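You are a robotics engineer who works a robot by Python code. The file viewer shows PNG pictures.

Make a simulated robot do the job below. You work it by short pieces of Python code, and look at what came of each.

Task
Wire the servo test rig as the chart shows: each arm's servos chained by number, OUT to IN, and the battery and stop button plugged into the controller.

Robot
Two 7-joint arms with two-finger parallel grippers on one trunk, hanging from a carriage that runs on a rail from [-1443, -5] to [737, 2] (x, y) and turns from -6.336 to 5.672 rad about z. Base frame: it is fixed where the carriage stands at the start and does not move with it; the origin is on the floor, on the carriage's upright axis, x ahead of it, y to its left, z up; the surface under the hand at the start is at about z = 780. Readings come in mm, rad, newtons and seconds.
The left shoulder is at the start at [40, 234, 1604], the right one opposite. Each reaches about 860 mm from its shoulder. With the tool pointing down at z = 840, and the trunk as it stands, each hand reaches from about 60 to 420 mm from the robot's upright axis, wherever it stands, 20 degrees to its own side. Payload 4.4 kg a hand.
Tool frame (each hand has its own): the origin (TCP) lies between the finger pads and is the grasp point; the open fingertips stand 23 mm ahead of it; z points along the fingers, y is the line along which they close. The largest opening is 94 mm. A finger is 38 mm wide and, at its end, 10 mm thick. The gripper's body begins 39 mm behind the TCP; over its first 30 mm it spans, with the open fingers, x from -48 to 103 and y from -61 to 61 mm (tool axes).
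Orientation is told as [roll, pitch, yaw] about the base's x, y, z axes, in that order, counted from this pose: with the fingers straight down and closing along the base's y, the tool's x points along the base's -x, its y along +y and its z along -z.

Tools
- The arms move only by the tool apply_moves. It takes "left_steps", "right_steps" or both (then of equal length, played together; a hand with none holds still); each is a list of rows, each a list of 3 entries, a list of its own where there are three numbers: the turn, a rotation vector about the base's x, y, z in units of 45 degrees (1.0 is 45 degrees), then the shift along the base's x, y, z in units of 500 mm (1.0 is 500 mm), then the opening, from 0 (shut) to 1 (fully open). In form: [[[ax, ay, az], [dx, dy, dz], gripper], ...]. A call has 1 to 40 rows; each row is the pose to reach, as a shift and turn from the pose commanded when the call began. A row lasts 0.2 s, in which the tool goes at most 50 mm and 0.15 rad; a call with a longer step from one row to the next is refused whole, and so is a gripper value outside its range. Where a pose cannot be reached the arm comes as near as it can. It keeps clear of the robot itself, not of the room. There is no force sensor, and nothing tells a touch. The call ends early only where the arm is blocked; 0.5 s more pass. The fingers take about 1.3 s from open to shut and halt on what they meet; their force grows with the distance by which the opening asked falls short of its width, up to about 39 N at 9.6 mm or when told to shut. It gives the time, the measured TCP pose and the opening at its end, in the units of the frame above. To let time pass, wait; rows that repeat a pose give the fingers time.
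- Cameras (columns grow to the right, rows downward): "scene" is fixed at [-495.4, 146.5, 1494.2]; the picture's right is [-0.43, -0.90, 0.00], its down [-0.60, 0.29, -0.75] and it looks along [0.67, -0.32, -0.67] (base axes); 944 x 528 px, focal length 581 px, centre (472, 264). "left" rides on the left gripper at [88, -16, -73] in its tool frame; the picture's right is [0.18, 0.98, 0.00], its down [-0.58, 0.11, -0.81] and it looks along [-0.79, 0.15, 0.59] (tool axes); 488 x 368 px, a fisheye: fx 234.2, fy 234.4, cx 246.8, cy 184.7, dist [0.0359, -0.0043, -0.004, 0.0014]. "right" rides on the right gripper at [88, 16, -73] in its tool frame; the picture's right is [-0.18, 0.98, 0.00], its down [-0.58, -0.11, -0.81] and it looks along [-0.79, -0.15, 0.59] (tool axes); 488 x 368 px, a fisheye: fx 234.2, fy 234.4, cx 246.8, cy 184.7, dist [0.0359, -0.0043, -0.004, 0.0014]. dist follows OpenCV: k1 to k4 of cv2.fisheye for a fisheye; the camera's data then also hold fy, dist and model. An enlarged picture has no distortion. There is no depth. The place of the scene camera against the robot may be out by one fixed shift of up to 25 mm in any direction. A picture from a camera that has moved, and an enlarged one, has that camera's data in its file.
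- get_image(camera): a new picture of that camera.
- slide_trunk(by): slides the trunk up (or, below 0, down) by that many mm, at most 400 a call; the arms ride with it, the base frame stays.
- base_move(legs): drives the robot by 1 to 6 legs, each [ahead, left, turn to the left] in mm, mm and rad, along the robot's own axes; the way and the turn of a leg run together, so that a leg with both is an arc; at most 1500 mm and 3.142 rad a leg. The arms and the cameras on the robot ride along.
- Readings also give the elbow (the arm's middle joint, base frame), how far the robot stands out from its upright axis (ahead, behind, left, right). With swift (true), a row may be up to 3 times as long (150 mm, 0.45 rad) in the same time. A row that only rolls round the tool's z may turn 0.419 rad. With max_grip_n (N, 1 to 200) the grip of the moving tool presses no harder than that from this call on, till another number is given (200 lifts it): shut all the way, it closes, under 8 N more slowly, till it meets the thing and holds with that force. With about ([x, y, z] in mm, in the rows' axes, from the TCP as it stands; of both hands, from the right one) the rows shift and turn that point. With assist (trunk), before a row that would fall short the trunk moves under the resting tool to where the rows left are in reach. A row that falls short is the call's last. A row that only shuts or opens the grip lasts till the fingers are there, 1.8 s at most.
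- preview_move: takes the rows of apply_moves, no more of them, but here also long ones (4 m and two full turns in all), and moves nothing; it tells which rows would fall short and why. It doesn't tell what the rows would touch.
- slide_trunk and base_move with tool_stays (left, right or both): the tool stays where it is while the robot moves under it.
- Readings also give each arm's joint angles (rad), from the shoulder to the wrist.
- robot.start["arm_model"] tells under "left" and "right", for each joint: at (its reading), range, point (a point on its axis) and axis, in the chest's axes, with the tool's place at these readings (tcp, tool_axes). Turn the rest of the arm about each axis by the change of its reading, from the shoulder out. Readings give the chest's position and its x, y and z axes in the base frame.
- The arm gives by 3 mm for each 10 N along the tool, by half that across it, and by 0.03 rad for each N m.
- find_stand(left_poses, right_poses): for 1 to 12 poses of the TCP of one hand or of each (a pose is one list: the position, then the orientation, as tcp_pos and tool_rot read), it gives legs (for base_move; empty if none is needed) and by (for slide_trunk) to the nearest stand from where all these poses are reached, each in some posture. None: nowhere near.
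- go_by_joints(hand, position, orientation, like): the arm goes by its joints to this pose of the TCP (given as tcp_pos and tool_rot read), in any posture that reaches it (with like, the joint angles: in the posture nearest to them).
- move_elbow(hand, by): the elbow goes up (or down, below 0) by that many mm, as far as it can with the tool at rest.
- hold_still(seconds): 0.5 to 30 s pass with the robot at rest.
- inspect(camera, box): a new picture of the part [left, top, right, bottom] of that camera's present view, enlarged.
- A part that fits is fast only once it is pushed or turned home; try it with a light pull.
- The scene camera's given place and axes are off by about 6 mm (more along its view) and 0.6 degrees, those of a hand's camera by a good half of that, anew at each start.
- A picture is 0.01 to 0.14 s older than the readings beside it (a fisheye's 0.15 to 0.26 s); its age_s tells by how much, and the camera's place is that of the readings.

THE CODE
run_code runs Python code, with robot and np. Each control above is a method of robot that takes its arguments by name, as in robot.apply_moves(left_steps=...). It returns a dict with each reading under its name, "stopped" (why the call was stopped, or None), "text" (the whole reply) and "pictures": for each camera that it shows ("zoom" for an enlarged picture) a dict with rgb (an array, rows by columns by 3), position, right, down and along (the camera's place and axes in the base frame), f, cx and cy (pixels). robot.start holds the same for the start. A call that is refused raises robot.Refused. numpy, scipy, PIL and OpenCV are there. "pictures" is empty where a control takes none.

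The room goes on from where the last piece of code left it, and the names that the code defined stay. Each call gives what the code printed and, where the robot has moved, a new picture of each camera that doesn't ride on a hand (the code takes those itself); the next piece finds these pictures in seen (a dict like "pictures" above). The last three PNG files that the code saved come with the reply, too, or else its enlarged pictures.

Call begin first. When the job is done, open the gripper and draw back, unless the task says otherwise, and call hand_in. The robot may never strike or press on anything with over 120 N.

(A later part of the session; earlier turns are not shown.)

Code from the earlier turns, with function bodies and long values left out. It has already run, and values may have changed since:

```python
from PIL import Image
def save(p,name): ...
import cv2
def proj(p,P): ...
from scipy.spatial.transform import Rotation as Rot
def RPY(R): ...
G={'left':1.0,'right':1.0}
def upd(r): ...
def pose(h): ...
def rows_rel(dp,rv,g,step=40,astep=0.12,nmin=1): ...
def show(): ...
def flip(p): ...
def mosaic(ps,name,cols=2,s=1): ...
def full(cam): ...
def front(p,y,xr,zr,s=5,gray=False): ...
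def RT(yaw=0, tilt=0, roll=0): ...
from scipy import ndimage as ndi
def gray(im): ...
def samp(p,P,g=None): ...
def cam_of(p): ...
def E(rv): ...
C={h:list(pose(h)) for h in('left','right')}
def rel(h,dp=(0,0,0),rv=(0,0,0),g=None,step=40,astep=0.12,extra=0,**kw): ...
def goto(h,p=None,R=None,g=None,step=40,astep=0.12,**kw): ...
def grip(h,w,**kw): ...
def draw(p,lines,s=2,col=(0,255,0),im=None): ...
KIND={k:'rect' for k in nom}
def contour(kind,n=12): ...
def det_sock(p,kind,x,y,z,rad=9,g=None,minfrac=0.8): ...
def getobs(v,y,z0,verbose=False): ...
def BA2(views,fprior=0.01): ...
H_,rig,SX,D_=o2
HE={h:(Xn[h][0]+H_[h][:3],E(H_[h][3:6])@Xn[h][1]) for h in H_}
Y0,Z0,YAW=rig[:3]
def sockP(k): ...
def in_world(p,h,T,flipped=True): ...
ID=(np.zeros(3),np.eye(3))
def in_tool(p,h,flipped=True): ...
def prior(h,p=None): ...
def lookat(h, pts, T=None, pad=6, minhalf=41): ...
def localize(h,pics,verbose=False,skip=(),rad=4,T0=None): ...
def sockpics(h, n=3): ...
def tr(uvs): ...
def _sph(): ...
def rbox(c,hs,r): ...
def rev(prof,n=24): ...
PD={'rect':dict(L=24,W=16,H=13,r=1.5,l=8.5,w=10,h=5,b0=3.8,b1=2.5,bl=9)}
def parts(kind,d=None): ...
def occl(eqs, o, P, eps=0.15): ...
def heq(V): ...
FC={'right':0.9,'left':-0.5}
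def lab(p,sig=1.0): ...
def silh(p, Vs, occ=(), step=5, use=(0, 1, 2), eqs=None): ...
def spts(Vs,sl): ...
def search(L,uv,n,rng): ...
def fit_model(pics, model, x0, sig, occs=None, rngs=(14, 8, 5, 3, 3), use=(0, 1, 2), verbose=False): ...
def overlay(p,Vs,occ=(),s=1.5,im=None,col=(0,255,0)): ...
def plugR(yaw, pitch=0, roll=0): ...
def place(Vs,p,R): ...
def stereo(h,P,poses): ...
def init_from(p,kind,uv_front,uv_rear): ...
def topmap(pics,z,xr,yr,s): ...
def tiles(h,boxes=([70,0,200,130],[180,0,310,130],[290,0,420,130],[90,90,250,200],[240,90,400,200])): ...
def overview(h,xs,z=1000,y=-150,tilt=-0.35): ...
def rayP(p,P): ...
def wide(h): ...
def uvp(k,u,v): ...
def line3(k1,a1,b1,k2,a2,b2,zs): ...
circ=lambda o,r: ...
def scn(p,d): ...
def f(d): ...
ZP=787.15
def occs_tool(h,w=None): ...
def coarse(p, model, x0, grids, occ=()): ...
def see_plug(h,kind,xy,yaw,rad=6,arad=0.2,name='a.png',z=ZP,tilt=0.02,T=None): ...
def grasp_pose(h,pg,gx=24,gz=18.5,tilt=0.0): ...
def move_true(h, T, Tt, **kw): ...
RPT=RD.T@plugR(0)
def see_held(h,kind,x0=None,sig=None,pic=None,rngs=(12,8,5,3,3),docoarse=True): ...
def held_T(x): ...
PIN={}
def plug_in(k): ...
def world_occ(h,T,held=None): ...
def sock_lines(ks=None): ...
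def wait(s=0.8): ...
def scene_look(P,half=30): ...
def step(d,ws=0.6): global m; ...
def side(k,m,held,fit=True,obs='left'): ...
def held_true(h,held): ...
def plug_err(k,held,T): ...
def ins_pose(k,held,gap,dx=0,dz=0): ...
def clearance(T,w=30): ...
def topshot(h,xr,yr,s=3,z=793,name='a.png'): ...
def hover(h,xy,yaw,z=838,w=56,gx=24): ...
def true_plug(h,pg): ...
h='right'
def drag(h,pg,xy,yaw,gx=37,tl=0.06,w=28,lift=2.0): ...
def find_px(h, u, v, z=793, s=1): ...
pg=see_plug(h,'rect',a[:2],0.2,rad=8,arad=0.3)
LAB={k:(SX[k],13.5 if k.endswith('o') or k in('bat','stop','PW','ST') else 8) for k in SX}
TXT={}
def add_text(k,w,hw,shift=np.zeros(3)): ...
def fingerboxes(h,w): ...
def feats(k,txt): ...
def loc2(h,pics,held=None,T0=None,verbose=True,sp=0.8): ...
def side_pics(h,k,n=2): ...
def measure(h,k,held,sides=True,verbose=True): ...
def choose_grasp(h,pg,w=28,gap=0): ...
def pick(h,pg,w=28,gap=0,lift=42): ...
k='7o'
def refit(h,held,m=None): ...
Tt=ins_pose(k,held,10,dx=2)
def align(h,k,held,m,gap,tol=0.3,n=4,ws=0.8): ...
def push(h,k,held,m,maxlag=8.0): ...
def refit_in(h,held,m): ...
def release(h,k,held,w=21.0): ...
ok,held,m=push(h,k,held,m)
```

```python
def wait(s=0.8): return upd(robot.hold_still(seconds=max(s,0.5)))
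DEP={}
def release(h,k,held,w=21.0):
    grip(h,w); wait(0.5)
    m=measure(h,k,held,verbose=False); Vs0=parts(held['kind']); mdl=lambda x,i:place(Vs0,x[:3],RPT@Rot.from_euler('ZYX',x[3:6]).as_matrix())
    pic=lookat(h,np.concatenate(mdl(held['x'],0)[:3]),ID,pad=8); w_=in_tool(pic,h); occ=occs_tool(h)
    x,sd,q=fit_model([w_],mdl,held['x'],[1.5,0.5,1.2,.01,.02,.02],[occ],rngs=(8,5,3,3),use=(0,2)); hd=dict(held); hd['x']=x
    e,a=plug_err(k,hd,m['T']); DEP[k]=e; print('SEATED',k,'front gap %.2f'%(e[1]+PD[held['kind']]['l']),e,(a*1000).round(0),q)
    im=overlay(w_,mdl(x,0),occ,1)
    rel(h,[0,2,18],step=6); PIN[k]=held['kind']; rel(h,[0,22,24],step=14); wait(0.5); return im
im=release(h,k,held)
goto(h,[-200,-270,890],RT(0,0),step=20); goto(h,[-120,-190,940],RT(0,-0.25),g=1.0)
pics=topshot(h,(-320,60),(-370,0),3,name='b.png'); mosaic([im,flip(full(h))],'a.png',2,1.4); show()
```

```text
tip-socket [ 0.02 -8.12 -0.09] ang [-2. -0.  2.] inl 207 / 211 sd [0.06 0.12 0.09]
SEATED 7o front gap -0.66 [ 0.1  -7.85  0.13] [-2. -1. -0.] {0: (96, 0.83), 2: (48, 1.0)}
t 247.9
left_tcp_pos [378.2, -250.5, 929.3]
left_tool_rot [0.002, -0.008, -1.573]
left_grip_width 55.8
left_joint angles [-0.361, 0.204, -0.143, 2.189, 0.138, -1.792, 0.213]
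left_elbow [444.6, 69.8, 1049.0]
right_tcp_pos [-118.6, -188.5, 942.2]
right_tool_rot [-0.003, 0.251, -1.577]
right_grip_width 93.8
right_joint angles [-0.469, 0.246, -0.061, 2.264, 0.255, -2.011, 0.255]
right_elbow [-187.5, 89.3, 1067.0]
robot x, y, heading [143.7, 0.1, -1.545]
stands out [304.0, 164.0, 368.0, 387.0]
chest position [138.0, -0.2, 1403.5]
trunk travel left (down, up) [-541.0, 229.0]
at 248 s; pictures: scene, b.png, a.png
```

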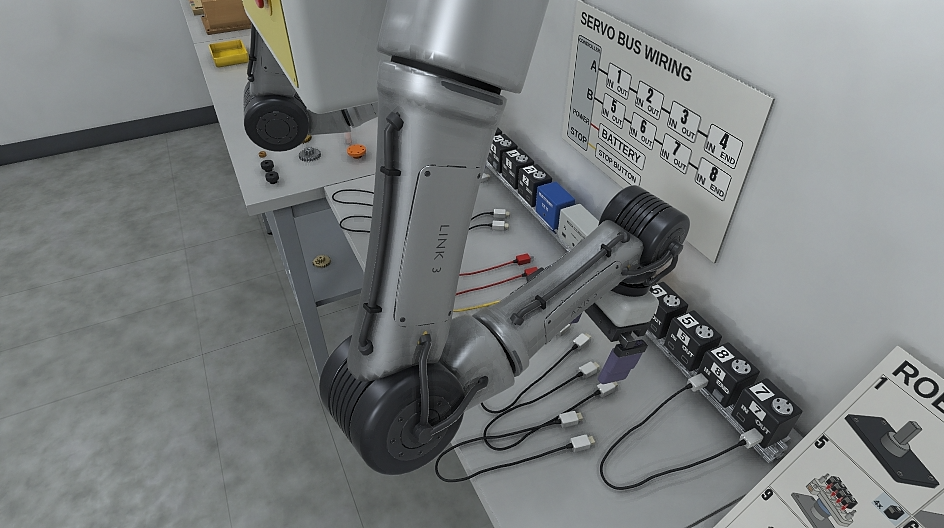

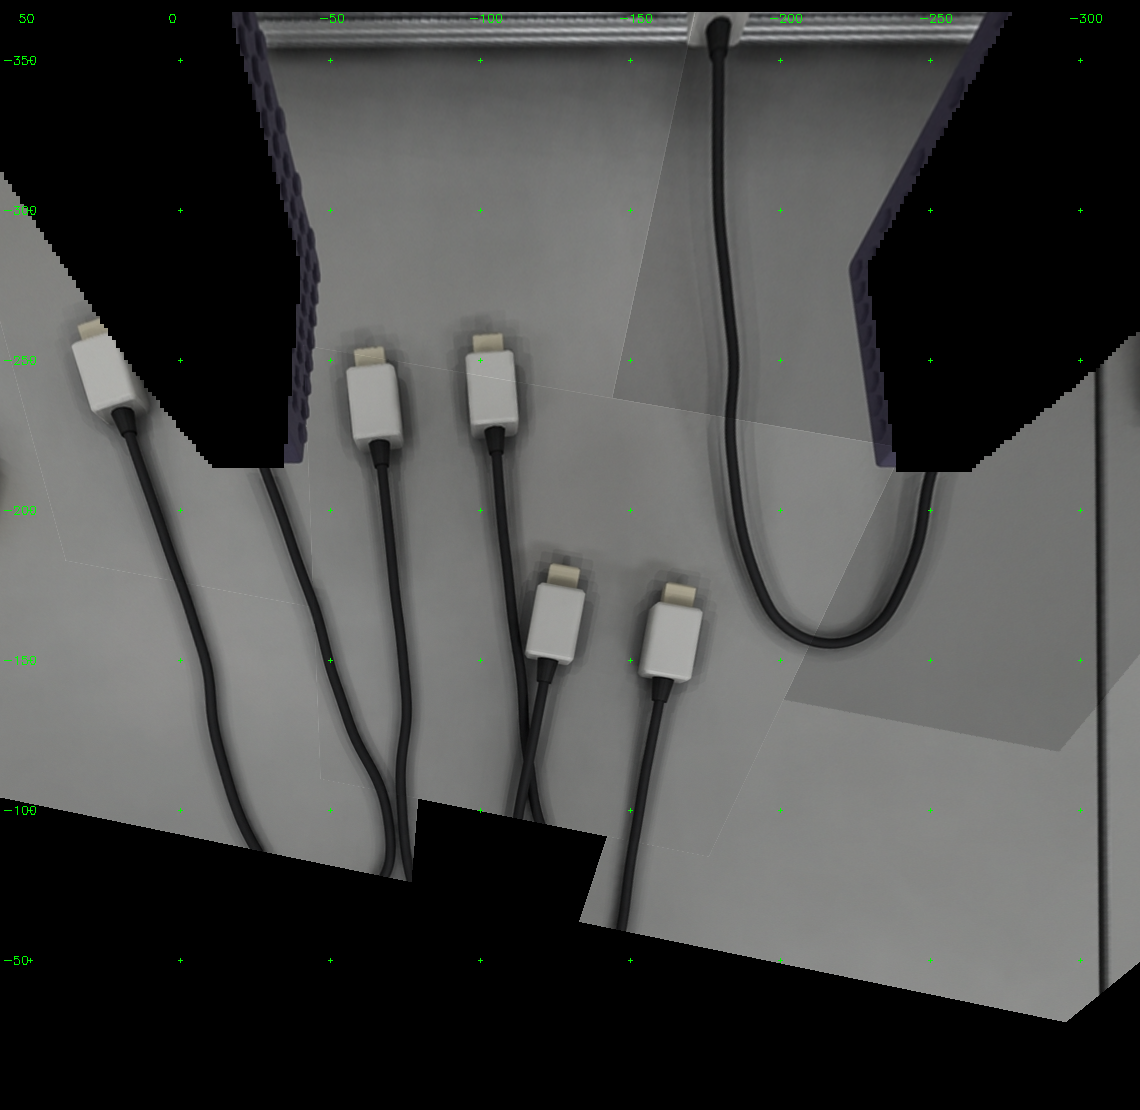

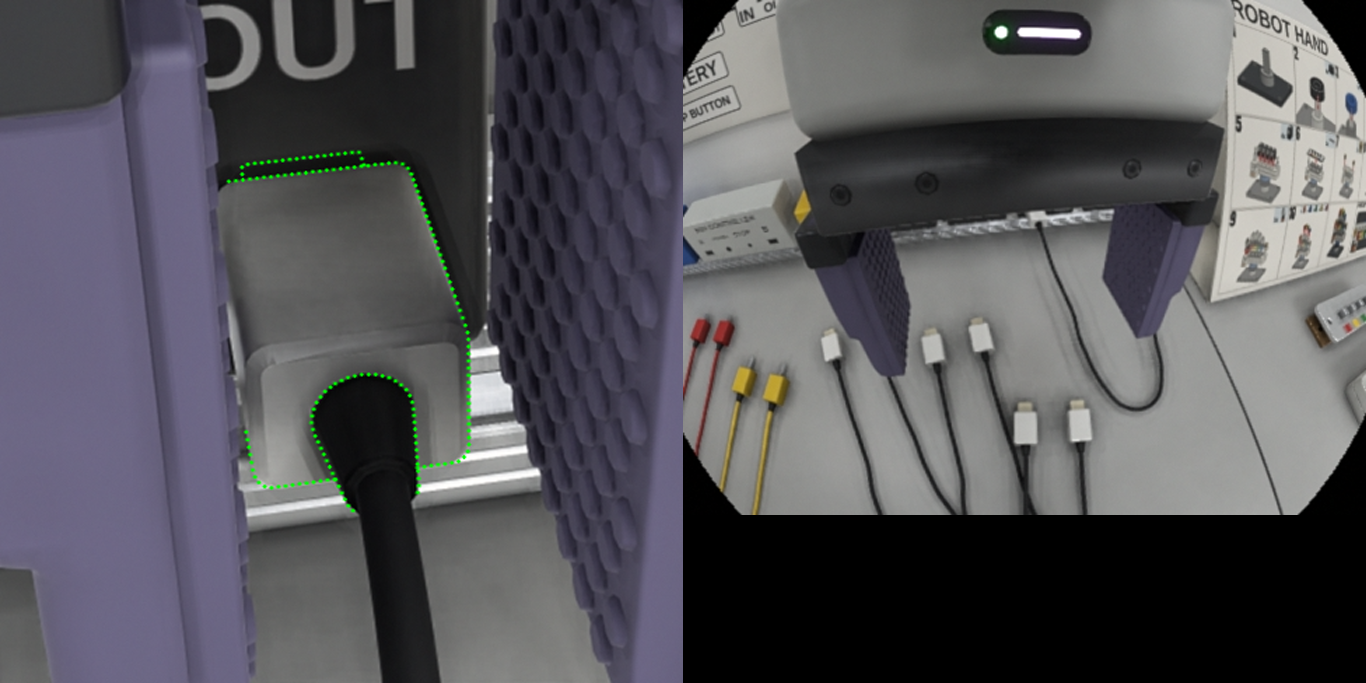

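```python
KS={('right','rect'):1.008}
def held_true(h,held):
    p,R=held_T(held['x']); c=HE[h][0]; return c+(p-c)*KS.get((h,held['kind']),1.004),R
goto(h,[70,-265,870],RT(0,0.2),g=1.0); wait()
pics=[lookat(h,[sockP('B')+[8,0,24],sockP('B')+[-8,0,-5]]),lookat(h,[sockP('stop')+[14,0,24],sockP('stop')+[-14,0,-5]]),lookat(h,[sockP('ST'),sockP('PW')+[0,0,24]])]
T,_,_=loc2(h,pics)
g1=add_text('B',in_world(pics[0],h,T),8); g2=add_text('stop',in_world(pics[1],h,T),13.5)
def calib_ks(h,kind,xy,yaw,T):
    pg=see_plug(h,kind,xy,yaw,T=T); c=T[0]+T[1]@HE[h][0]; print('   KS from table',(c[2]-ZP)/(c[2]-pg['p'][2])); return pg
ims=[calib_ks(h,*a,T)['im'] for a in [('st',(114,-229),-0.17),('st',(77,-224),-0.18),('rect',(25,-258),0.3)]]
mosaic(ims+[cv2.cvtColor(np.hstack([g1,g2]).astype(np.uint8),cv2.COLOR_GRAY2RGB)],'a.png',2)
```

```text
loc ST:64/64 B:48/48 ST':134/134 stop:48/48 T [  68.9  -266.32  870.61] corr [ 0.17 -0.41 -0.09] sd [0.14 0.13 0.13]
B 49
stop 120
plug [ 116.48 -232.44  786.94] ypr [-0.194, 0.002, -0.005] sd [0.16 0.37 0.7 ] {0: (72, 0.99), 1: (34, 0.88)} coarse 4.5
   KS from table 0.9985095681000192
plug [  77.19 -224.55  787.43] ypr [-0.194, 0.003, -0.001] sd [0.06 0.26 0.58] {0: (59, 0.93), 1: (37, 0.86)} coarse 4.4
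   KS from table 1.002032665058367
plug [  28.85 -260.09  787.32] ypr [0.31, -0.008, -0.008] sd [0.13 0.2  0.3 ] {0: (108, 0.92), 1: (26, 0.77), 2: (39, 1.0)} coarse 4.8
   KS from table 1.0012097600940548
at 251 s; pictures: scene, a.png
```

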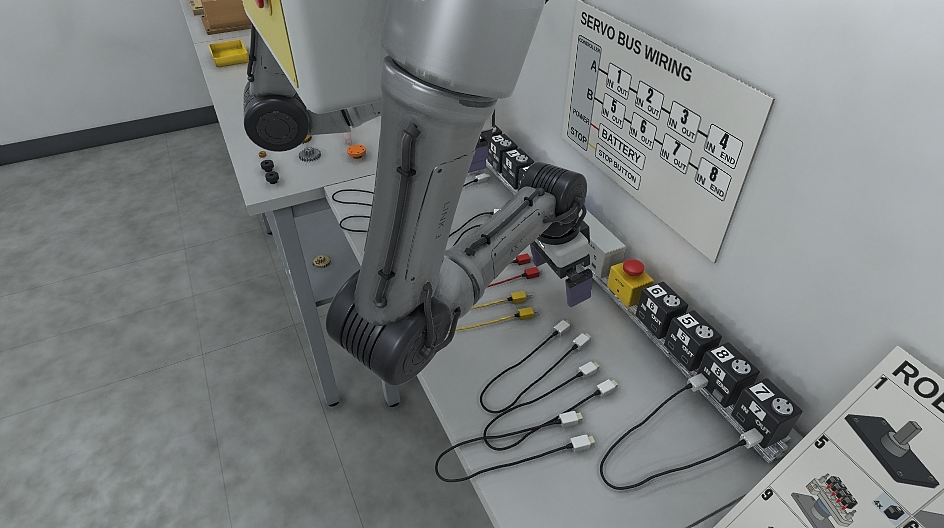

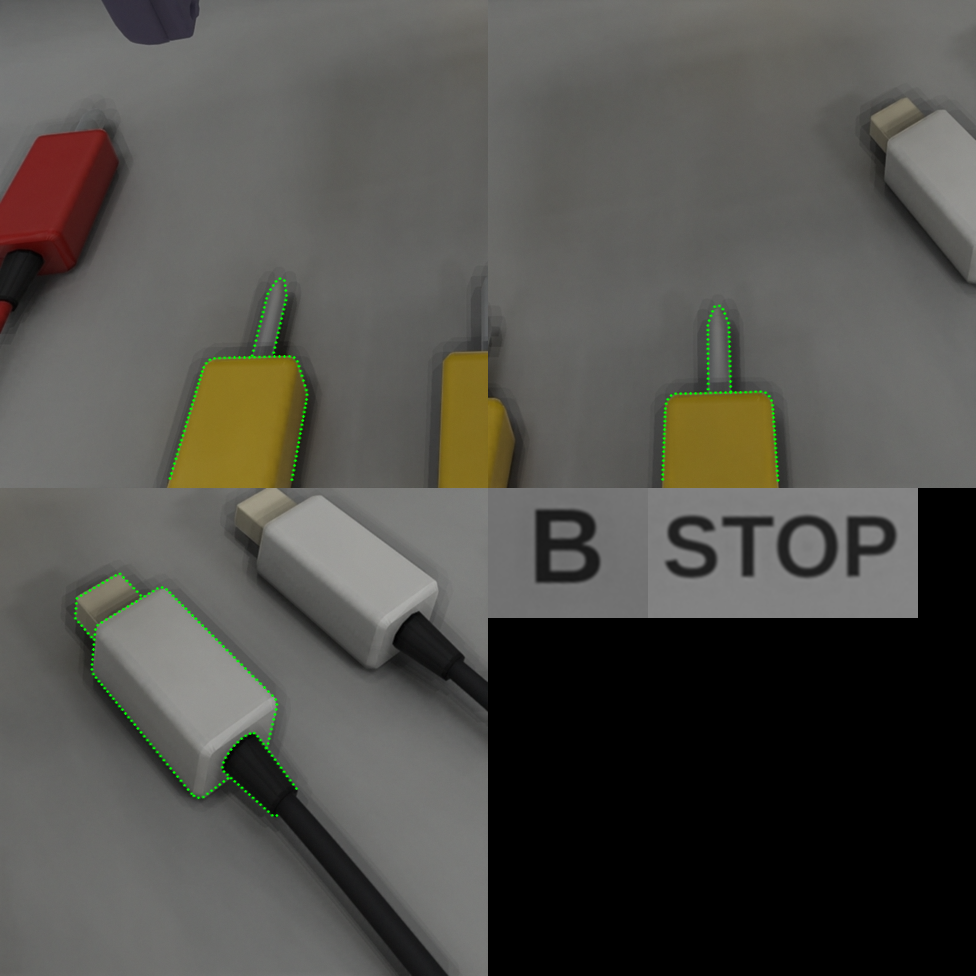

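```python
KS[('right','st')]=1.002; KS[('right','pw')]=1.009
def pick(h,pg,w=26,gap=0,lift=50):
    kind=pg['kind']; gx,gz,tl,c=choose_grasp(h,pg,w,gap); print('grasp',gx,round(gz,1),tl,c); Tt=grasp_pose(h,pg,gx,gz,tl)
    up=max(pg['T'][0][2]-Tt[0][2]-4,14); pit=tl+pg['ypr'][1]
    move_true(h,pg['T'],(Tt[0]+[0,0,up],Tt[1]),g=w/94,extra=3); wait(0.5)
    rel(h,[0,0,-(up-3.5)],step=7); wait(0.8)
    want=np.array([-gx,FC[h],gz]); hd=see_held(h,kind,np.r_[want+[0,0,3.5],0,pit,pg['ypr'][2]]); ims=[hd['im']]
    d=hd['x'][:3]-want
    if hd['q'][0][1]<0.5 or np.linalg.norm(d-[0,0,3.5])>4: mosaic(ims+[flip(full(h))],'a.png',2,1.4); raise RuntimeError('plug not where expected')
    rel(h,pose(h)[1]@d,step=2); wait(1.0)
    h0=see_held(h,kind,np.r_[want,hd['x'][3:]])
    gw=grip(h,0); print('width',gw); x0=h0['x'].copy(); x0[1]=FC[h]+0.1; x0[3]=0; x0[5]=0
    hd=see_held(h,kind,x0,[0.25,0.4,0.25,.008,.02,.008],docoarse=False); ims.append(hd['im'])
    if not 14.2<gw<15.6: mosaic(ims+[flip(full(h))],'a.png',2,1.4); raise RuntimeError('odd width')
    if lift: rel(h,[0,2,lift],step=14)
    hd['ims']=ims; return hd
def carry(h,k,held,via=(),gap=9):
    held=refit(h,held); Tt=ins_pose(k,held,gap); print('clear',clearance(Tt,16),clearance(ins_pose(k,held,-PD[held['kind']]['l']),21))
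    assert min(clearance(ins_pose(k,held,-PD[held['kind']]['l']),21))>3
    for p in via: goto(h,p,Tt[1],step=20)
    goto(h,Tt[0]+[0,3,20],Tt[1],step=20,astep=0.08); wait(0.6); m=measure(h,k,held,verbose=False)
    rel(h,np.array([0,gap,16])-m['e'],step=6); rel(h,[0,0,-16],step=5); wait(0.8)
    m=measure(h,k,held); held=refit(h,held,m); m['e'],m['a']=plug_err(k,held,m['T']); return held,m
h='right'; hover(h,(116,-232),-0.19); pg=see_plug(h,'st',(116,-232),-0.19); held=pick(h,pg)
k='ST'; held,m=carry(h,k,held); m=align(h,k,held,m,3.0)
goto('left',[330,-280,925],RT(-0.9,0.3),g=0.6); goto('left',[285,-295,915],RT(-np.pi/2+0.12,0.3)); wait()
def side(k,m,held,obs,fit=True):
    h='right' if obs=='left' else 'left'; sg=1 if obs=='left' else -1
    zl=lookat(obs,[sockP(k)+[0,6,0]]); Tl,_,_=loc2(obs,[zl,lookat(obs,[sockP(k)+[sg*50,0,10]])],verbose=True); wl=in_world(zl,obs,Tl)
    p,R=held_true(h,held); pw,Rw=m['T'][0]+m['T'][1]@p,m['T'][1]@R; Vs0=parts(held['kind'])
    occ=[heq(V@m['T'][1].T+m['T'][0]) for V in fingerboxes(h,15)]+[heq(rbox([SX[k],sockP(k)[1]-20,821],[60,19.9,40],0.1))]
    mdl=lambda x,i:place(Vs0,pw+x,Rw); x=np.zeros(3)
    if fit: x,sd,q=fit_model([wl],mdl,x,[.05,1,1],[occ],rngs=(8,5,4,3,2),use=(0,1)); print('   side offset',x,sd,q)
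    im=draw(wl,sock_lines([k]),4,im=overlay(wl,mdl(0*x,0),occ,4,None,(255,0,0))); u,v=(proj(wl,sockP(k)+[0,8,0])*4).astype(int)
    return cv2.convertScaleAbs(im[max(v-240,0):v+240,max(u-240,0):u+240],alpha=1.4)
m=measure(h,k,held); mosaic(m['ims'][:2]+[side(k,m,held,'left'),flip(full('left'))],'a.png',2,1.4)
```

```text
plug [ 116.14 -232.97  787.85] ypr [-0.195, 0.0, -0.006] sd [0.11 0.34 0.36] {0: (115, 0.91), 1: (22, 0.77), 2: (42, 0.83)} coarse 4.4
grasp 24 18.0 0 (97.2, 395.4)
held [-22.6    1.15  20.98] ypr [0.002, 0.004, -0.013] sd [0.25 0.04 0.2 ] [0.002, 0.004, 0.006] {0: (143, 0.9), 1: (23, 0.87), 2: (52, 0.75)}
held [-23.4    0.94  17.38] ypr [0.001, 0.007, -0.02] sd [0.23 0.03 0.17] [0.002, 0.004, 0.006] {0: (144, 0.94), 1: (21, 0.95), 2: (52, 0.79)}
width 14.7
held [-23.43   0.99  17.28] ypr [-0.001, -0.004, -0.0] sd [0.19 0.05 0.14] [0.002, 0.004, 0.007] {0: (37, 0.7), 1: (16, 0.88), 2: (53, 0.74)}
held [-23.43   1.06  17.27] ypr [-0.001, -0.003, -0.0] sd [0.12 0.04 0.09] [0.002, 0.004, 0.004] {0: (39, 0.69), 1: (15, 0.73), 2: (53, 0.94)}
clear (9.4, 411.6) (4.5, 411.7)
   tip-socket [ 0.58 12.08 19.09] ang [ 5. -3. -4.] inl 383 / 383 sd [0.07 0.07 0.07]
loc ST:11/11 A:48/48 PW:27/27 stop:48/48 T [ 131.32 -311.81  839.15] corr [-0.21 -0.61 -0.15] sd [0.09 0.09 0.09]
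   tip-socket [-0.57  8.92  0.46] ang [ 3. -3. -5.] inl 134 / 134 sd [0.09 0.09 0.09]
held [-23.42   1.    17.23] ypr [-0.003, -0.006, -0.0] sd [0.12 0.05 0.1 ] [0.002, 0.004, 0.004] {0: (35, 0.6), 1: (15, 0.8), 2: (48, 1.0)}
   tip-socket [-0.37  2.8  -0.2 ] ang [ 1. -3. -5.] inl 178 / 178 sd [0.07 0.08 0.08]
   tip-socket [-0.43  2.84 -0.23] ang [ 1. -3. -5.] inl 173 / 174 sd [0.07 0.08 0.08]
   tip-socket [ 0.54  2.3  -0.33] ang [ 1. -3. -6.] inl 185 / 185 sd [0.07 0.08 0.08]
   tip-socket [0.59 2.34 0.65] ang [ 0. -3. -6.] inl 228 / 228 sd [0.07 0.08 0.08]
loc ST:19/19 ST':13/13 A:48/48 PW:38/38 A':15/15 PW':11/11 stop:48/48 stop':19/19 T [ 132.13 -318.17  839.06] corr [-0.63  0.23 -0.34] sd [0.07 0.08 0.08]
   tip-socket [0.16 2.56 0.45] ang [ 0. -3. -6.] inl 211 / 211 sd [0.07 0.08 0.08]
loc A:59/96 6i:3/48 A':3/72 PW':48/262 ST':21/240 B':4/98 stop':1/120 bat':13/35 T [ 282.74 -296.12  913.73] corr [-2.02 -0.21 -0.85] sd [0.24 0.22 0.24]
   side offset [ 0.   -0.82 -1.34] [0.05 0.12 0.13] {0: (12, 1.0), 1: (23, 0.74)}
at 275 s; pictures: scene, a.png
```

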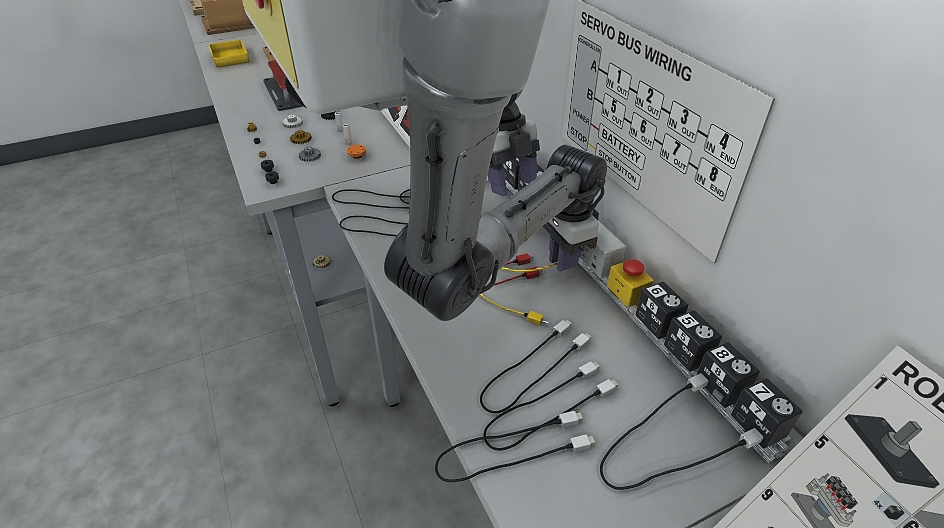

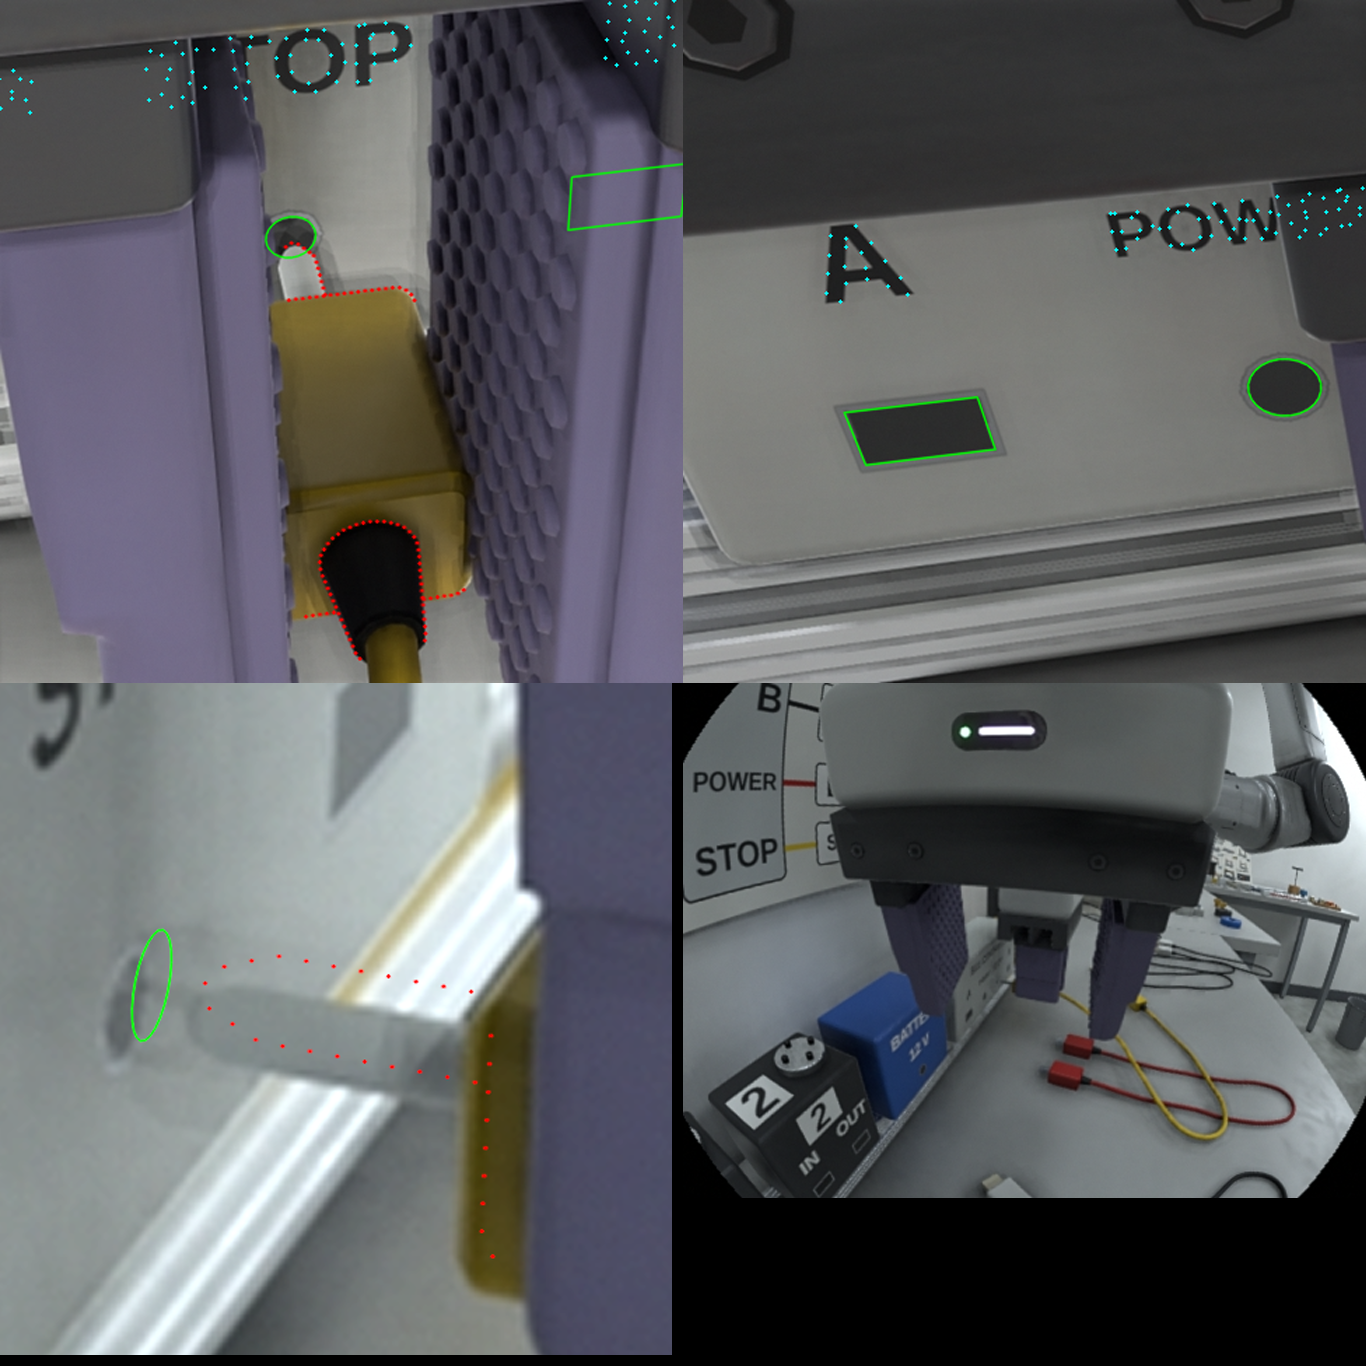

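```python
def push(h,k,held,m,maxlag=8.0):
    l=PD[held['kind']]['l']; off0=C[h][0]-m['T'][0]; lag=np.zeros(3); log=[]
    def st(d,ws=0.6):
        rows=rows_rel(d,(0,0,0),G[h],1.5); upd(robot.apply_moves(**{h+'_steps':rows})); C[h][0]=C[h][0]+np.array(d,float); wait(ws)
        m=measure(h,k,held,verbose=None); lag=C[h][0]-m['T'][0]-off0; return m,lag
    prev=m['e'][1]; ok=False
    for i in range(16):
        dy=min(3.0 if -lag[1]<3.5 else 1.5,maxlag+lag[1])
        if dy<0.3: break
        m,lag=st([0,-dy,0]); held=refit_in(h,held,m); m['e'],m['a']=plug_err(k,held,m['T'])
        print('   step %.1f depth %.2f x %.2f z %.2f lag'%(dy,-m['e'][1],m['e'][0],m['e'][2]),lag,'inl %d/%d'%tuple(np.sum(list(m['info'].values()) or [(0,0)],0)))
        moved=prev-m['e'][1]; prev=m['e'][1]
        if m['e'][1]<-l+0.8 and -lag[1]>3.7 and moved<0.5: ok=True; break
    d0=m['e'][1]
    if not ok:
        print('NOT HOME',m['e']); m,lag=st([0,-lag[1]-1.0,0]); return False,held,m
    m,lag=st([0,-lag[1]+2.0,0]); print('   pull test: depth %.2f -> %.2f'%(-d0,-m['e'][1]),lag); ok=m['e'][1]<d0+0.6
    rel(h,-lag); wait(0.5)
    return ok,held,m
import builtins
_measure=measure
def measure(h,k,held,sides=True,verbose=True):
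    import io,contextlib
    if verbose is None:
        with contextlib.redirect_stdout(io.StringIO()): return _measure(h,k,held,sides,False)
    return _measure(h,k,held,sides,verbose)
ok,held,m=push(h,k,held,m); print(ok)
ims=[m['ims'][0],side(k,m,held,'left',False)]
if ok: ims.append(release(h,k,held)); ims.append(lookat('left',[sockP(k)+[0,6,0]]))
mosaic(ims,'a.png',2,1.4)
```

```text
step 3.0 depth 0.48 x 0.25 z 0.05 lag [-0.09  0.08  0.37] inl 275/275
   step 3.0 depth 3.20 x 0.13 z 0.36 lag [ 0.06 -0.13  0.02] inl 318/318
   step 3.0 depth 5.22 x 0.13 z 0.35 lag [ 0.02 -1.12  0.09] inl 357/357
   step 3.0 depth 8.19 x 0.11 z 0.40 lag [ 0.12 -1.21  0.15] inl 378/378
   step 3.0 depth 8.77 x 0.11 z 0.44 lag [ 0.1  -3.5  -0.06] inl 380/380
   step 3.0 depth 10.34 x 0.11 z 0.40 lag [ 0.07 -4.91  0.01] inl 384/384
   step 1.5 depth 13.81 x 0.10 z 0.40 lag [ 0.05 -2.94  0.07] inl 372/372
   step 3.0 depth 14.23 x 0.11 z 0.37 lag [ 0.15 -5.42 -0.03] inl 369/369
   pull test: depth 14.23 -> 14.23 [0.13 1.84 0.24]
True
loc A:92/96 PW:28/96 A':70/72 PW':198/262 ST':52/240 stop':2/120 bat':44/44 T [ 284.2  -295.28  915.77] corr [-0.4  -0.02  0.74] sd [0.15 0.18 0.19]
   tip-socket [ -0.13 -14.61  -0.52] ang [ 1. -3. -7.] inl 363 / 364 sd [0.04 0.05 0.05]
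SEATED ST front gap 0.03 [  0.11 -14.03   0.49] [ 3.  1. -6.] {0: (117, 0.73), 2: (53, 0.96)}
at 293 s; pictures: scene, a.png
```

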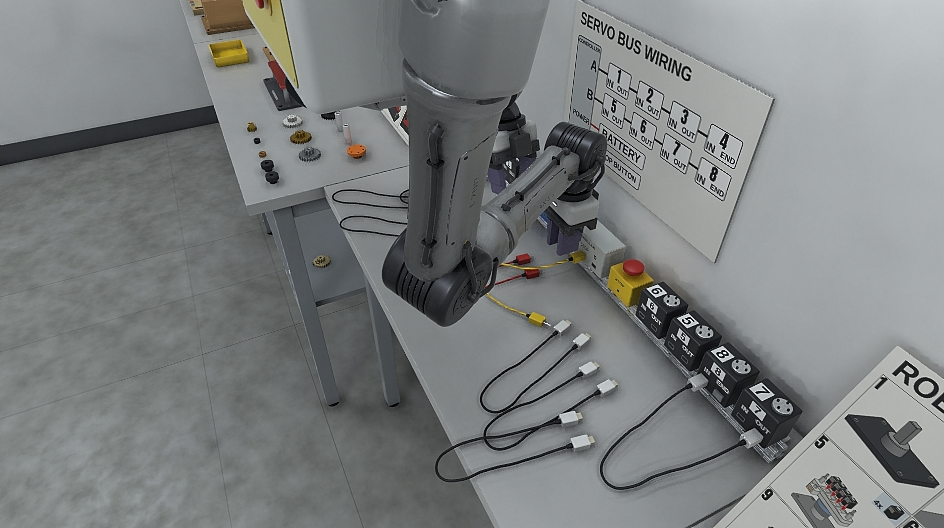

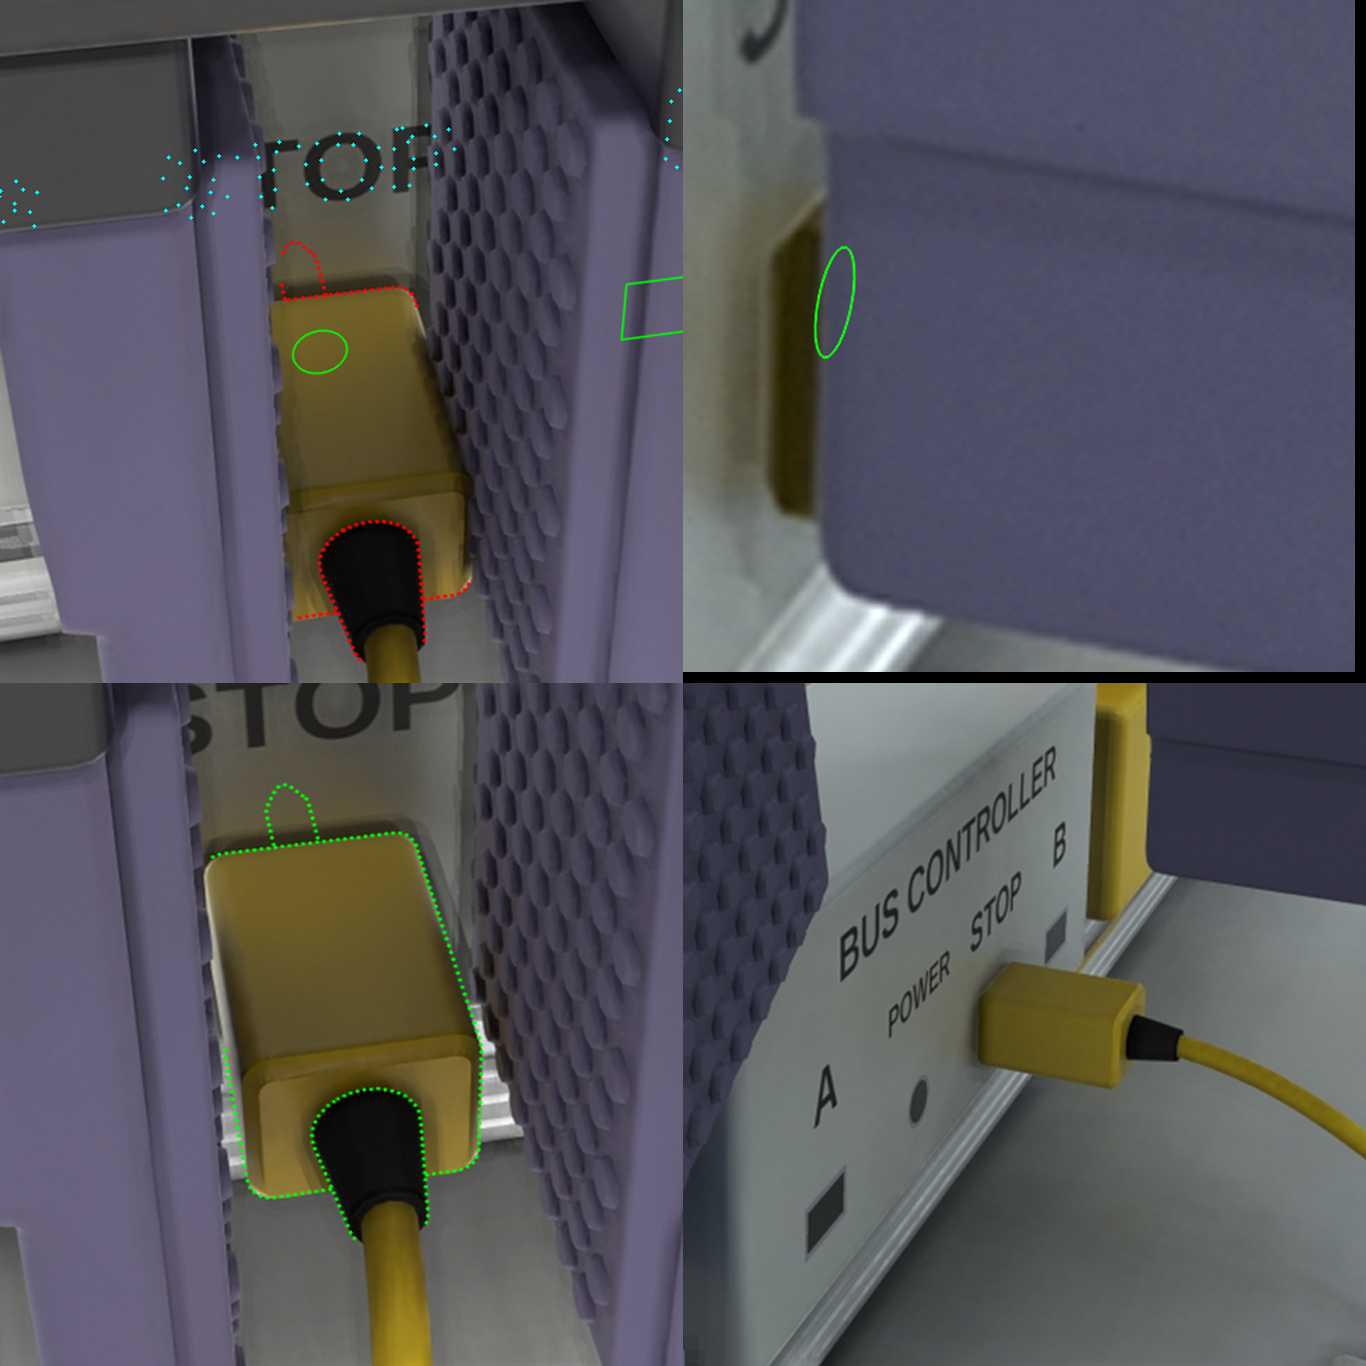

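```python
goto('left',[340,-270,925],RT(-0.7,0.2)); goto('left',[400,-250,930],RT(0,0))
goto(h,[90,-200,930],RT(0,-0.2),g=1.0); wait()
pics=topshot(h,(-60,280),(-370,-60),3,name='a.png')
```

```text
at 298 s; pictures: scene, a.png
```

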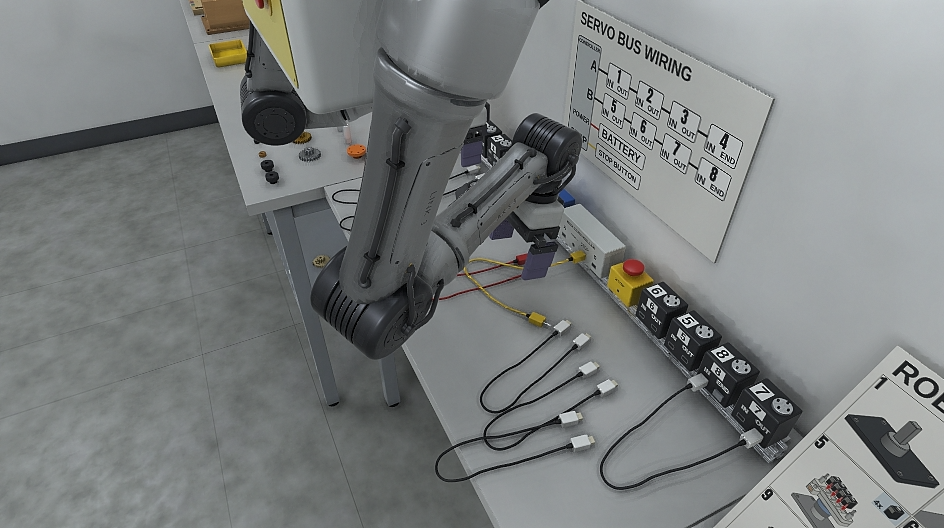

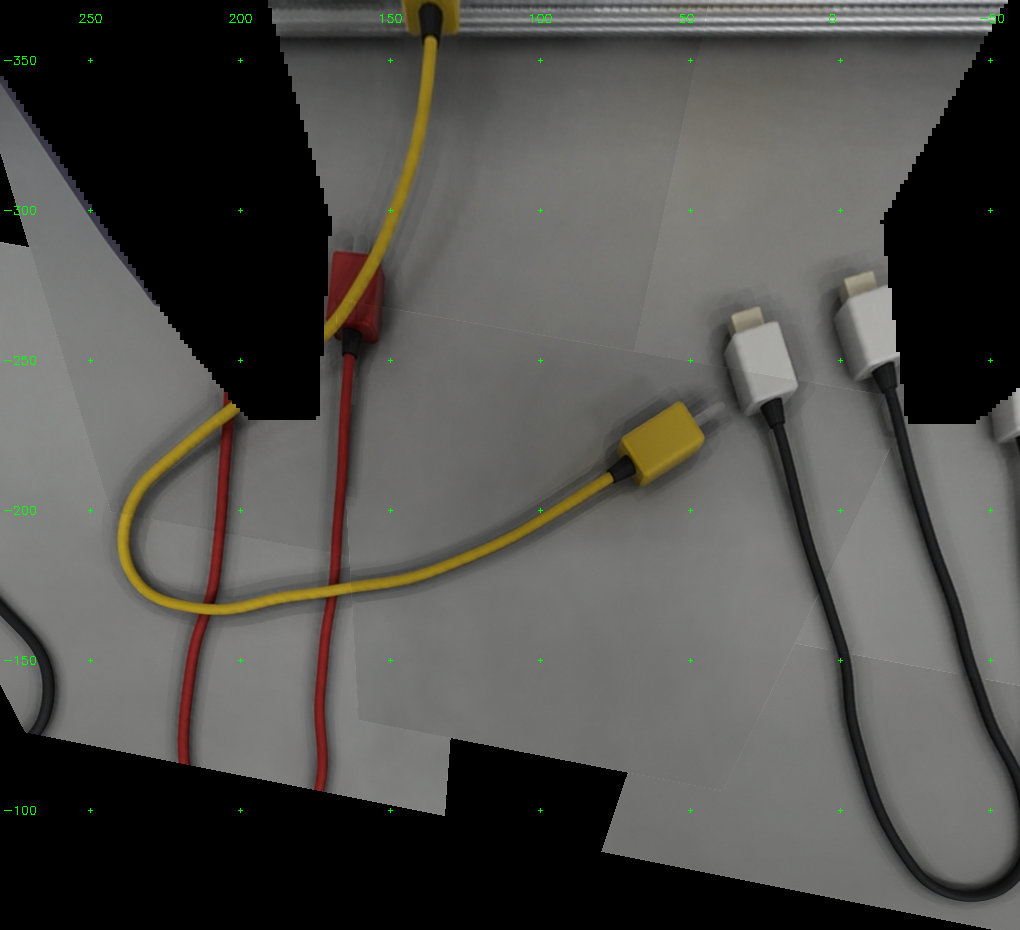

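```python
def insert(h,k,held,via=()):
    held,m=carry(h,k,held,via)
    m=align(h,k,held,m,2.0,tol=0.42,n=5); held=refit(h,held,m); m['e'],m['a']=plug_err(k,held,m['T']); ims=m['ims'][:1]
    n=np.sum(list(m['info'].values()) or [(0,0)],0)
    if max(abs(m['e'][0]),abs(m['e'][2]))>0.8 or n[0]<25 or n[0]<0.7*n[1]:
        print('not aligned',m['e'],n); mosaic(m['ims']+[flip(full(h))],'a.png',2,1.4); return False,held,m
    ok,held,m=push(h,k,held,m)
    if ok: ims.append(release(h,k,held))
    else: ims.append(m['ims'][0])
    mosaic(held.get('ims',[])[-1:]+ims+[flip(full(h))],'a.png',2,1.3); return ok,held,m
hover(h,(48,-230),-1.0); pg=see_plug(h,'st',(48,-230),-1.0); assert pg['q'][0][1]>0.7
held=pick(h,pg); k='stop'; ok,held,m=insert(h,k,held); print(ok)
```

```text
plug [  49.4  -229.97  788.07] ypr [-1.005, 0.001, -0.008] sd [0.29 0.15 0.33] {0: (119, 0.91), 1: (24, 0.75), 2: (44, 0.98)} coarse 4.5
grasp 24 18.0 0 (85.7, 344.3)
held [-23.26   1.65  21.46] ypr [0.0, -0.002, -0.015] sd [0.26 0.03 0.21] [0.002, 0.004, 0.006] {0: (142, 0.79), 1: (23, 0.87), 2: (52, 0.83)}
held [-23.62   0.96  17.54] ypr [-0.001, 0.0, -0.023] sd [0.24 0.03 0.18] [0.002, 0.004, 0.006] {0: (144, 0.81), 1: (21, 0.86), 2: (52, 0.9)}
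width 14.7
held [-23.66   1.02  17.44] ypr [-0.004, 0.004, -0.001] sd [0.18 0.05 0.14] [0.002, 0.004, 0.007] {0: (39, 0.9), 1: (15, 0.8), 2: (52, 0.77)}
held [-23.63   1.05  17.43] ypr [-0.004, 0.005, -0.001] sd [0.12 0.04 0.09] [0.002, 0.004, 0.004] {0: (82, 0.66), 1: (21, 0.48), 2: (52, 0.73)}
clear (9.8, 309.4) (4.7, 309.5)
   tip-socket [-1.12 10.78 19.8 ] ang [ 2. -4. -4.] inl 331 / 346 sd [0.1  0.06 0.07]
loc stop:16/19 B:48/48 6i:14/14 6o:48/48 T [  30.22 -311.08  838.59] corr [-0.62 -0.93 -0.85] sd [0.1  0.09 0.09]
   tip-socket [ 0.42  9.48 -0.03] ang [ 2. -4. -5.] inl 126 / 129 sd [0.1  0.09 0.09]
held [-23.57   1.05  17.48] ypr [-0.005, 0.005, -0.001] sd [0.12 0.06 0.1 ] [0.002, 0.004, 0.004] {0: (39, 0.92), 1: (14, 0.14), 2: (48, 0.98)}
   tip-socket [-0.29  2.87 -0.51] ang [ 2. -5. -5.] inl 187 / 187 sd [0.09 0.08 0.07]
   tip-socket [ 0.7   2.45 -0.57] ang [ 2. -5. -6.] inl 205 / 207 sd [0.08 0.07 0.07]
   tip-socket [0.69 2.5  0.35] ang [ 2. -5. -6.] inl 235 / 236 sd [0.08 0.07 0.07]
   tip-socket [ 0.26  1.58 -0.68] ang [ 3. -5. -5.] inl 216 / 216 sd [0.08 0.07 0.07]
   tip-socket [0.2  1.7  0.25] ang [ 3. -5. -5.] inl 238 / 239 sd [0.08 0.07 0.07]
held [-23.57   0.96  17.42] ypr [-0.008, 0.004, -0.001] sd [0.12 0.05 0.1 ] [0.002, 0.004, 0.004] {0: (35, 0.97), 1: (17, 0.88), 2: (48, 1.0)}
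   step 3.0 depth 0.59 x -0.94 z 0.75 lag [ 0.98 -0.71 -0.36] inl 284/284
   step 3.0 depth 2.72 x 0.21 z 0.67 lag [-0.08 -1.46 -0.47] inl 338/338
   step 3.0 depth 4.84 x 0.16 z 0.56 lag [ 0.07 -2.37 -0.24] inl 375/375
   step 3.0 depth 7.85 x 0.19 z 0.57 lag [ 0.06 -2.35 -0.28] inl 418/418
   step 3.0 depth 8.91 x 0.27 z 0.60 lag [-0.19 -4.23 -0.38] inl 416/416
   step 1.5 depth 9.54 x 0.21 z 0.56 lag [-0.05 -5.04 -0.41] inl 417/417
   step 1.5 depth 12.30 x 0.23 z 0.63 lag [-0.01 -3.94 -0.35] inl 413/413
   step 1.5 depth 13.93 x 0.21 z 0.60 lag [-0.02 -3.76 -0.35] inl 410/410
   step 1.5 depth 13.99 x 0.23 z 0.58 lag [-0.01 -5.14 -0.39] inl 410/410
   pull test: depth 13.99 -> 14.00 [ 0.02  1.84 -0.12]
   tip-socket [ -0.89 -13.54   1.68] ang [-1. -6. -4.] inl 440 / 440 sd [0.05 0.05 0.05]
SEATED stop front gap 0.77 [ -1.13 -13.3    1.1 ] [ 5. -4. -8.] {0: (117, 0.56), 2: (51, 0.12)}
True
at 338 s; pictures: scene, a.png
```

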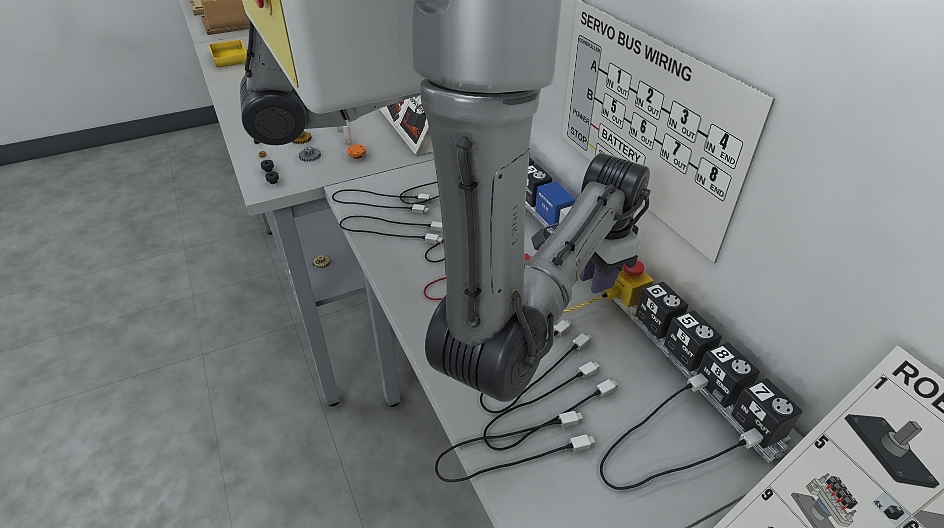

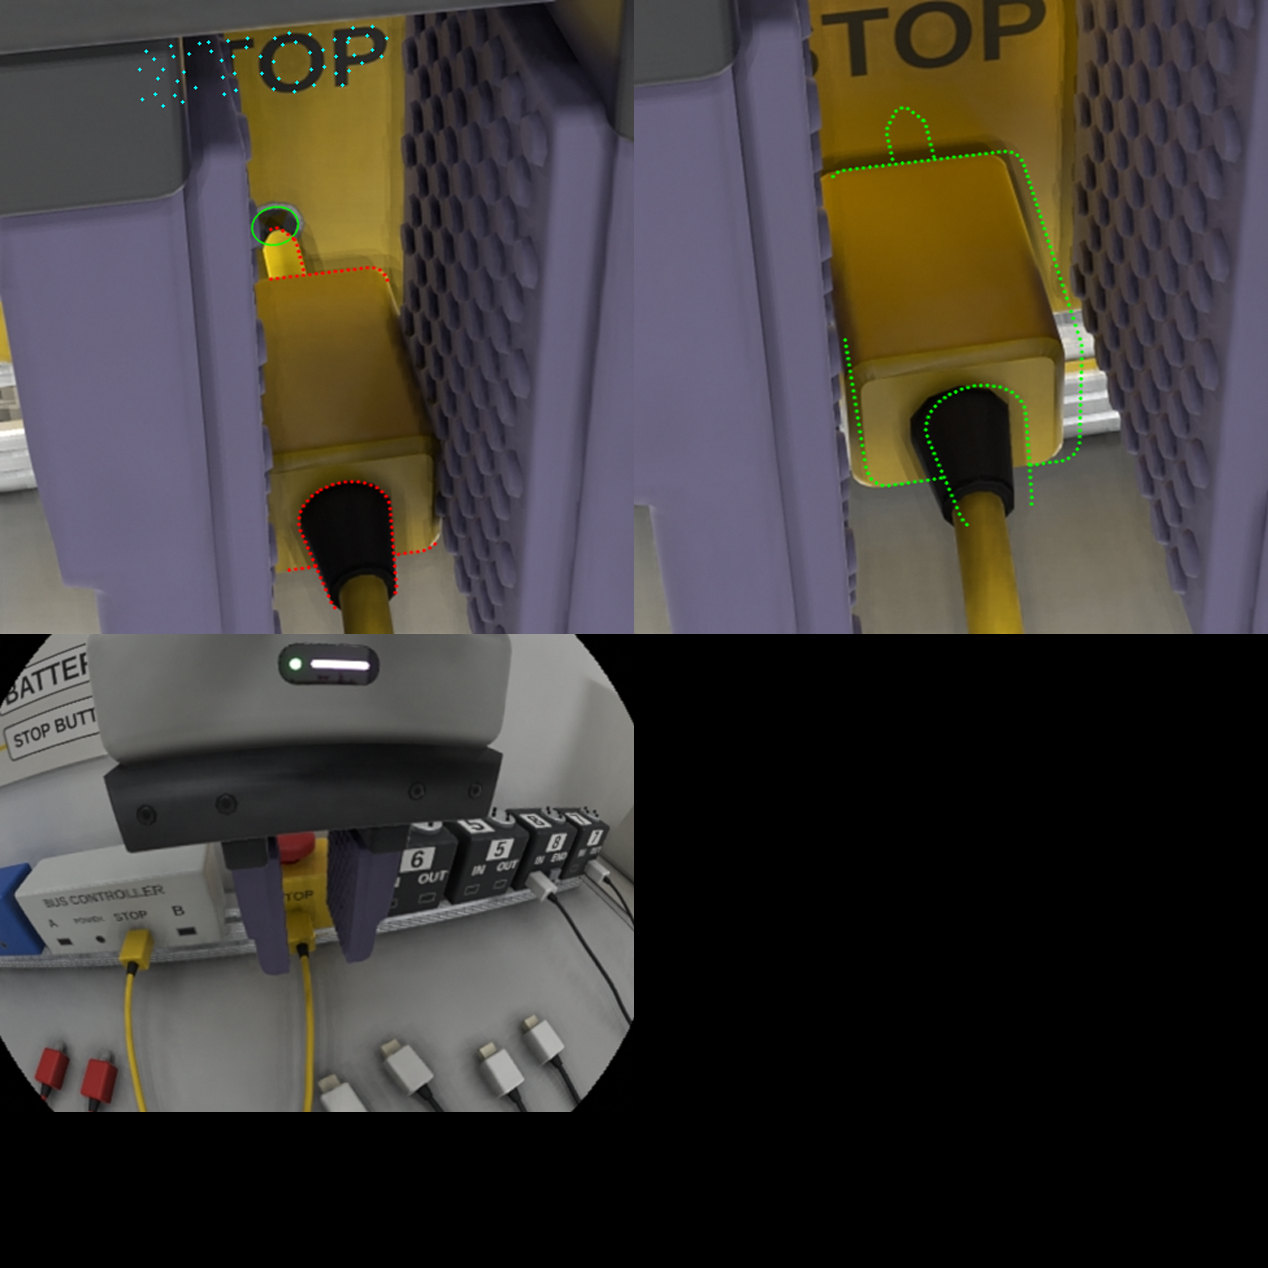

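```python
def release(h,k,held,w=21.0):
    grip(h,w); wait(0.8)
    m=measure(h,k,held,verbose=None); Vs0=parts(held['kind']); mdl=lambda x,i:place(Vs0,x[:3],RPT@Rot.from_euler('ZYX',x[3:6]).as_matrix())
    x0=held['x'].copy(); x0[:3]-=m['T'][1].T@(m['e']+[0,PD[held['kind']]['l'],-0.2])
    pic=lookat(h,np.concatenate(mdl(x0,0)[:3]),ID,pad=8); w_=in_tool(pic,h); occ=occs_tool(h)
    x,sd,q=fit_model([w_],mdl,x0,[1.5,0.7,1.2,.01,.02,.02],[occ],rngs=(12,8,5,3,3),use=(0,2)); hd=dict(held); hd['x']=x
    e,a=plug_err(k,hd,m['T']); DEP[k]=e; print('SEATED',k,'front gap %.2f'%(e[1]+PD[held['kind']]['l']),e,(a*1000).round(0),q)
    im=overlay(w_,mdl(x,0),occ,1)
    rel(h,[0,2,18],step=6); PIN[k]=held['kind']; rel(h,[0,22,24],step=14); wait(0.5); return im
def birds(h,xs,xr,yr=(-370,0),y=-190,z=975,tilt=-0.3,s=2.6,name='a.png'):
    pics=[]
    if C[h][0][2]<880: goto(h,[*C[h][0][:2],885])
    for x in xs:
        goto(h,[x,y,z],RT(0,tilt),g=1.0); wait(0.5); pics+=tiles(h)
    Image.fromarray(topmap(pics,789,xr,yr,s)).save(name); return pics
pics=birds('right',[60,-70],(-280,240))
```

```text
at 342 s; pictures: scene, a.png
```

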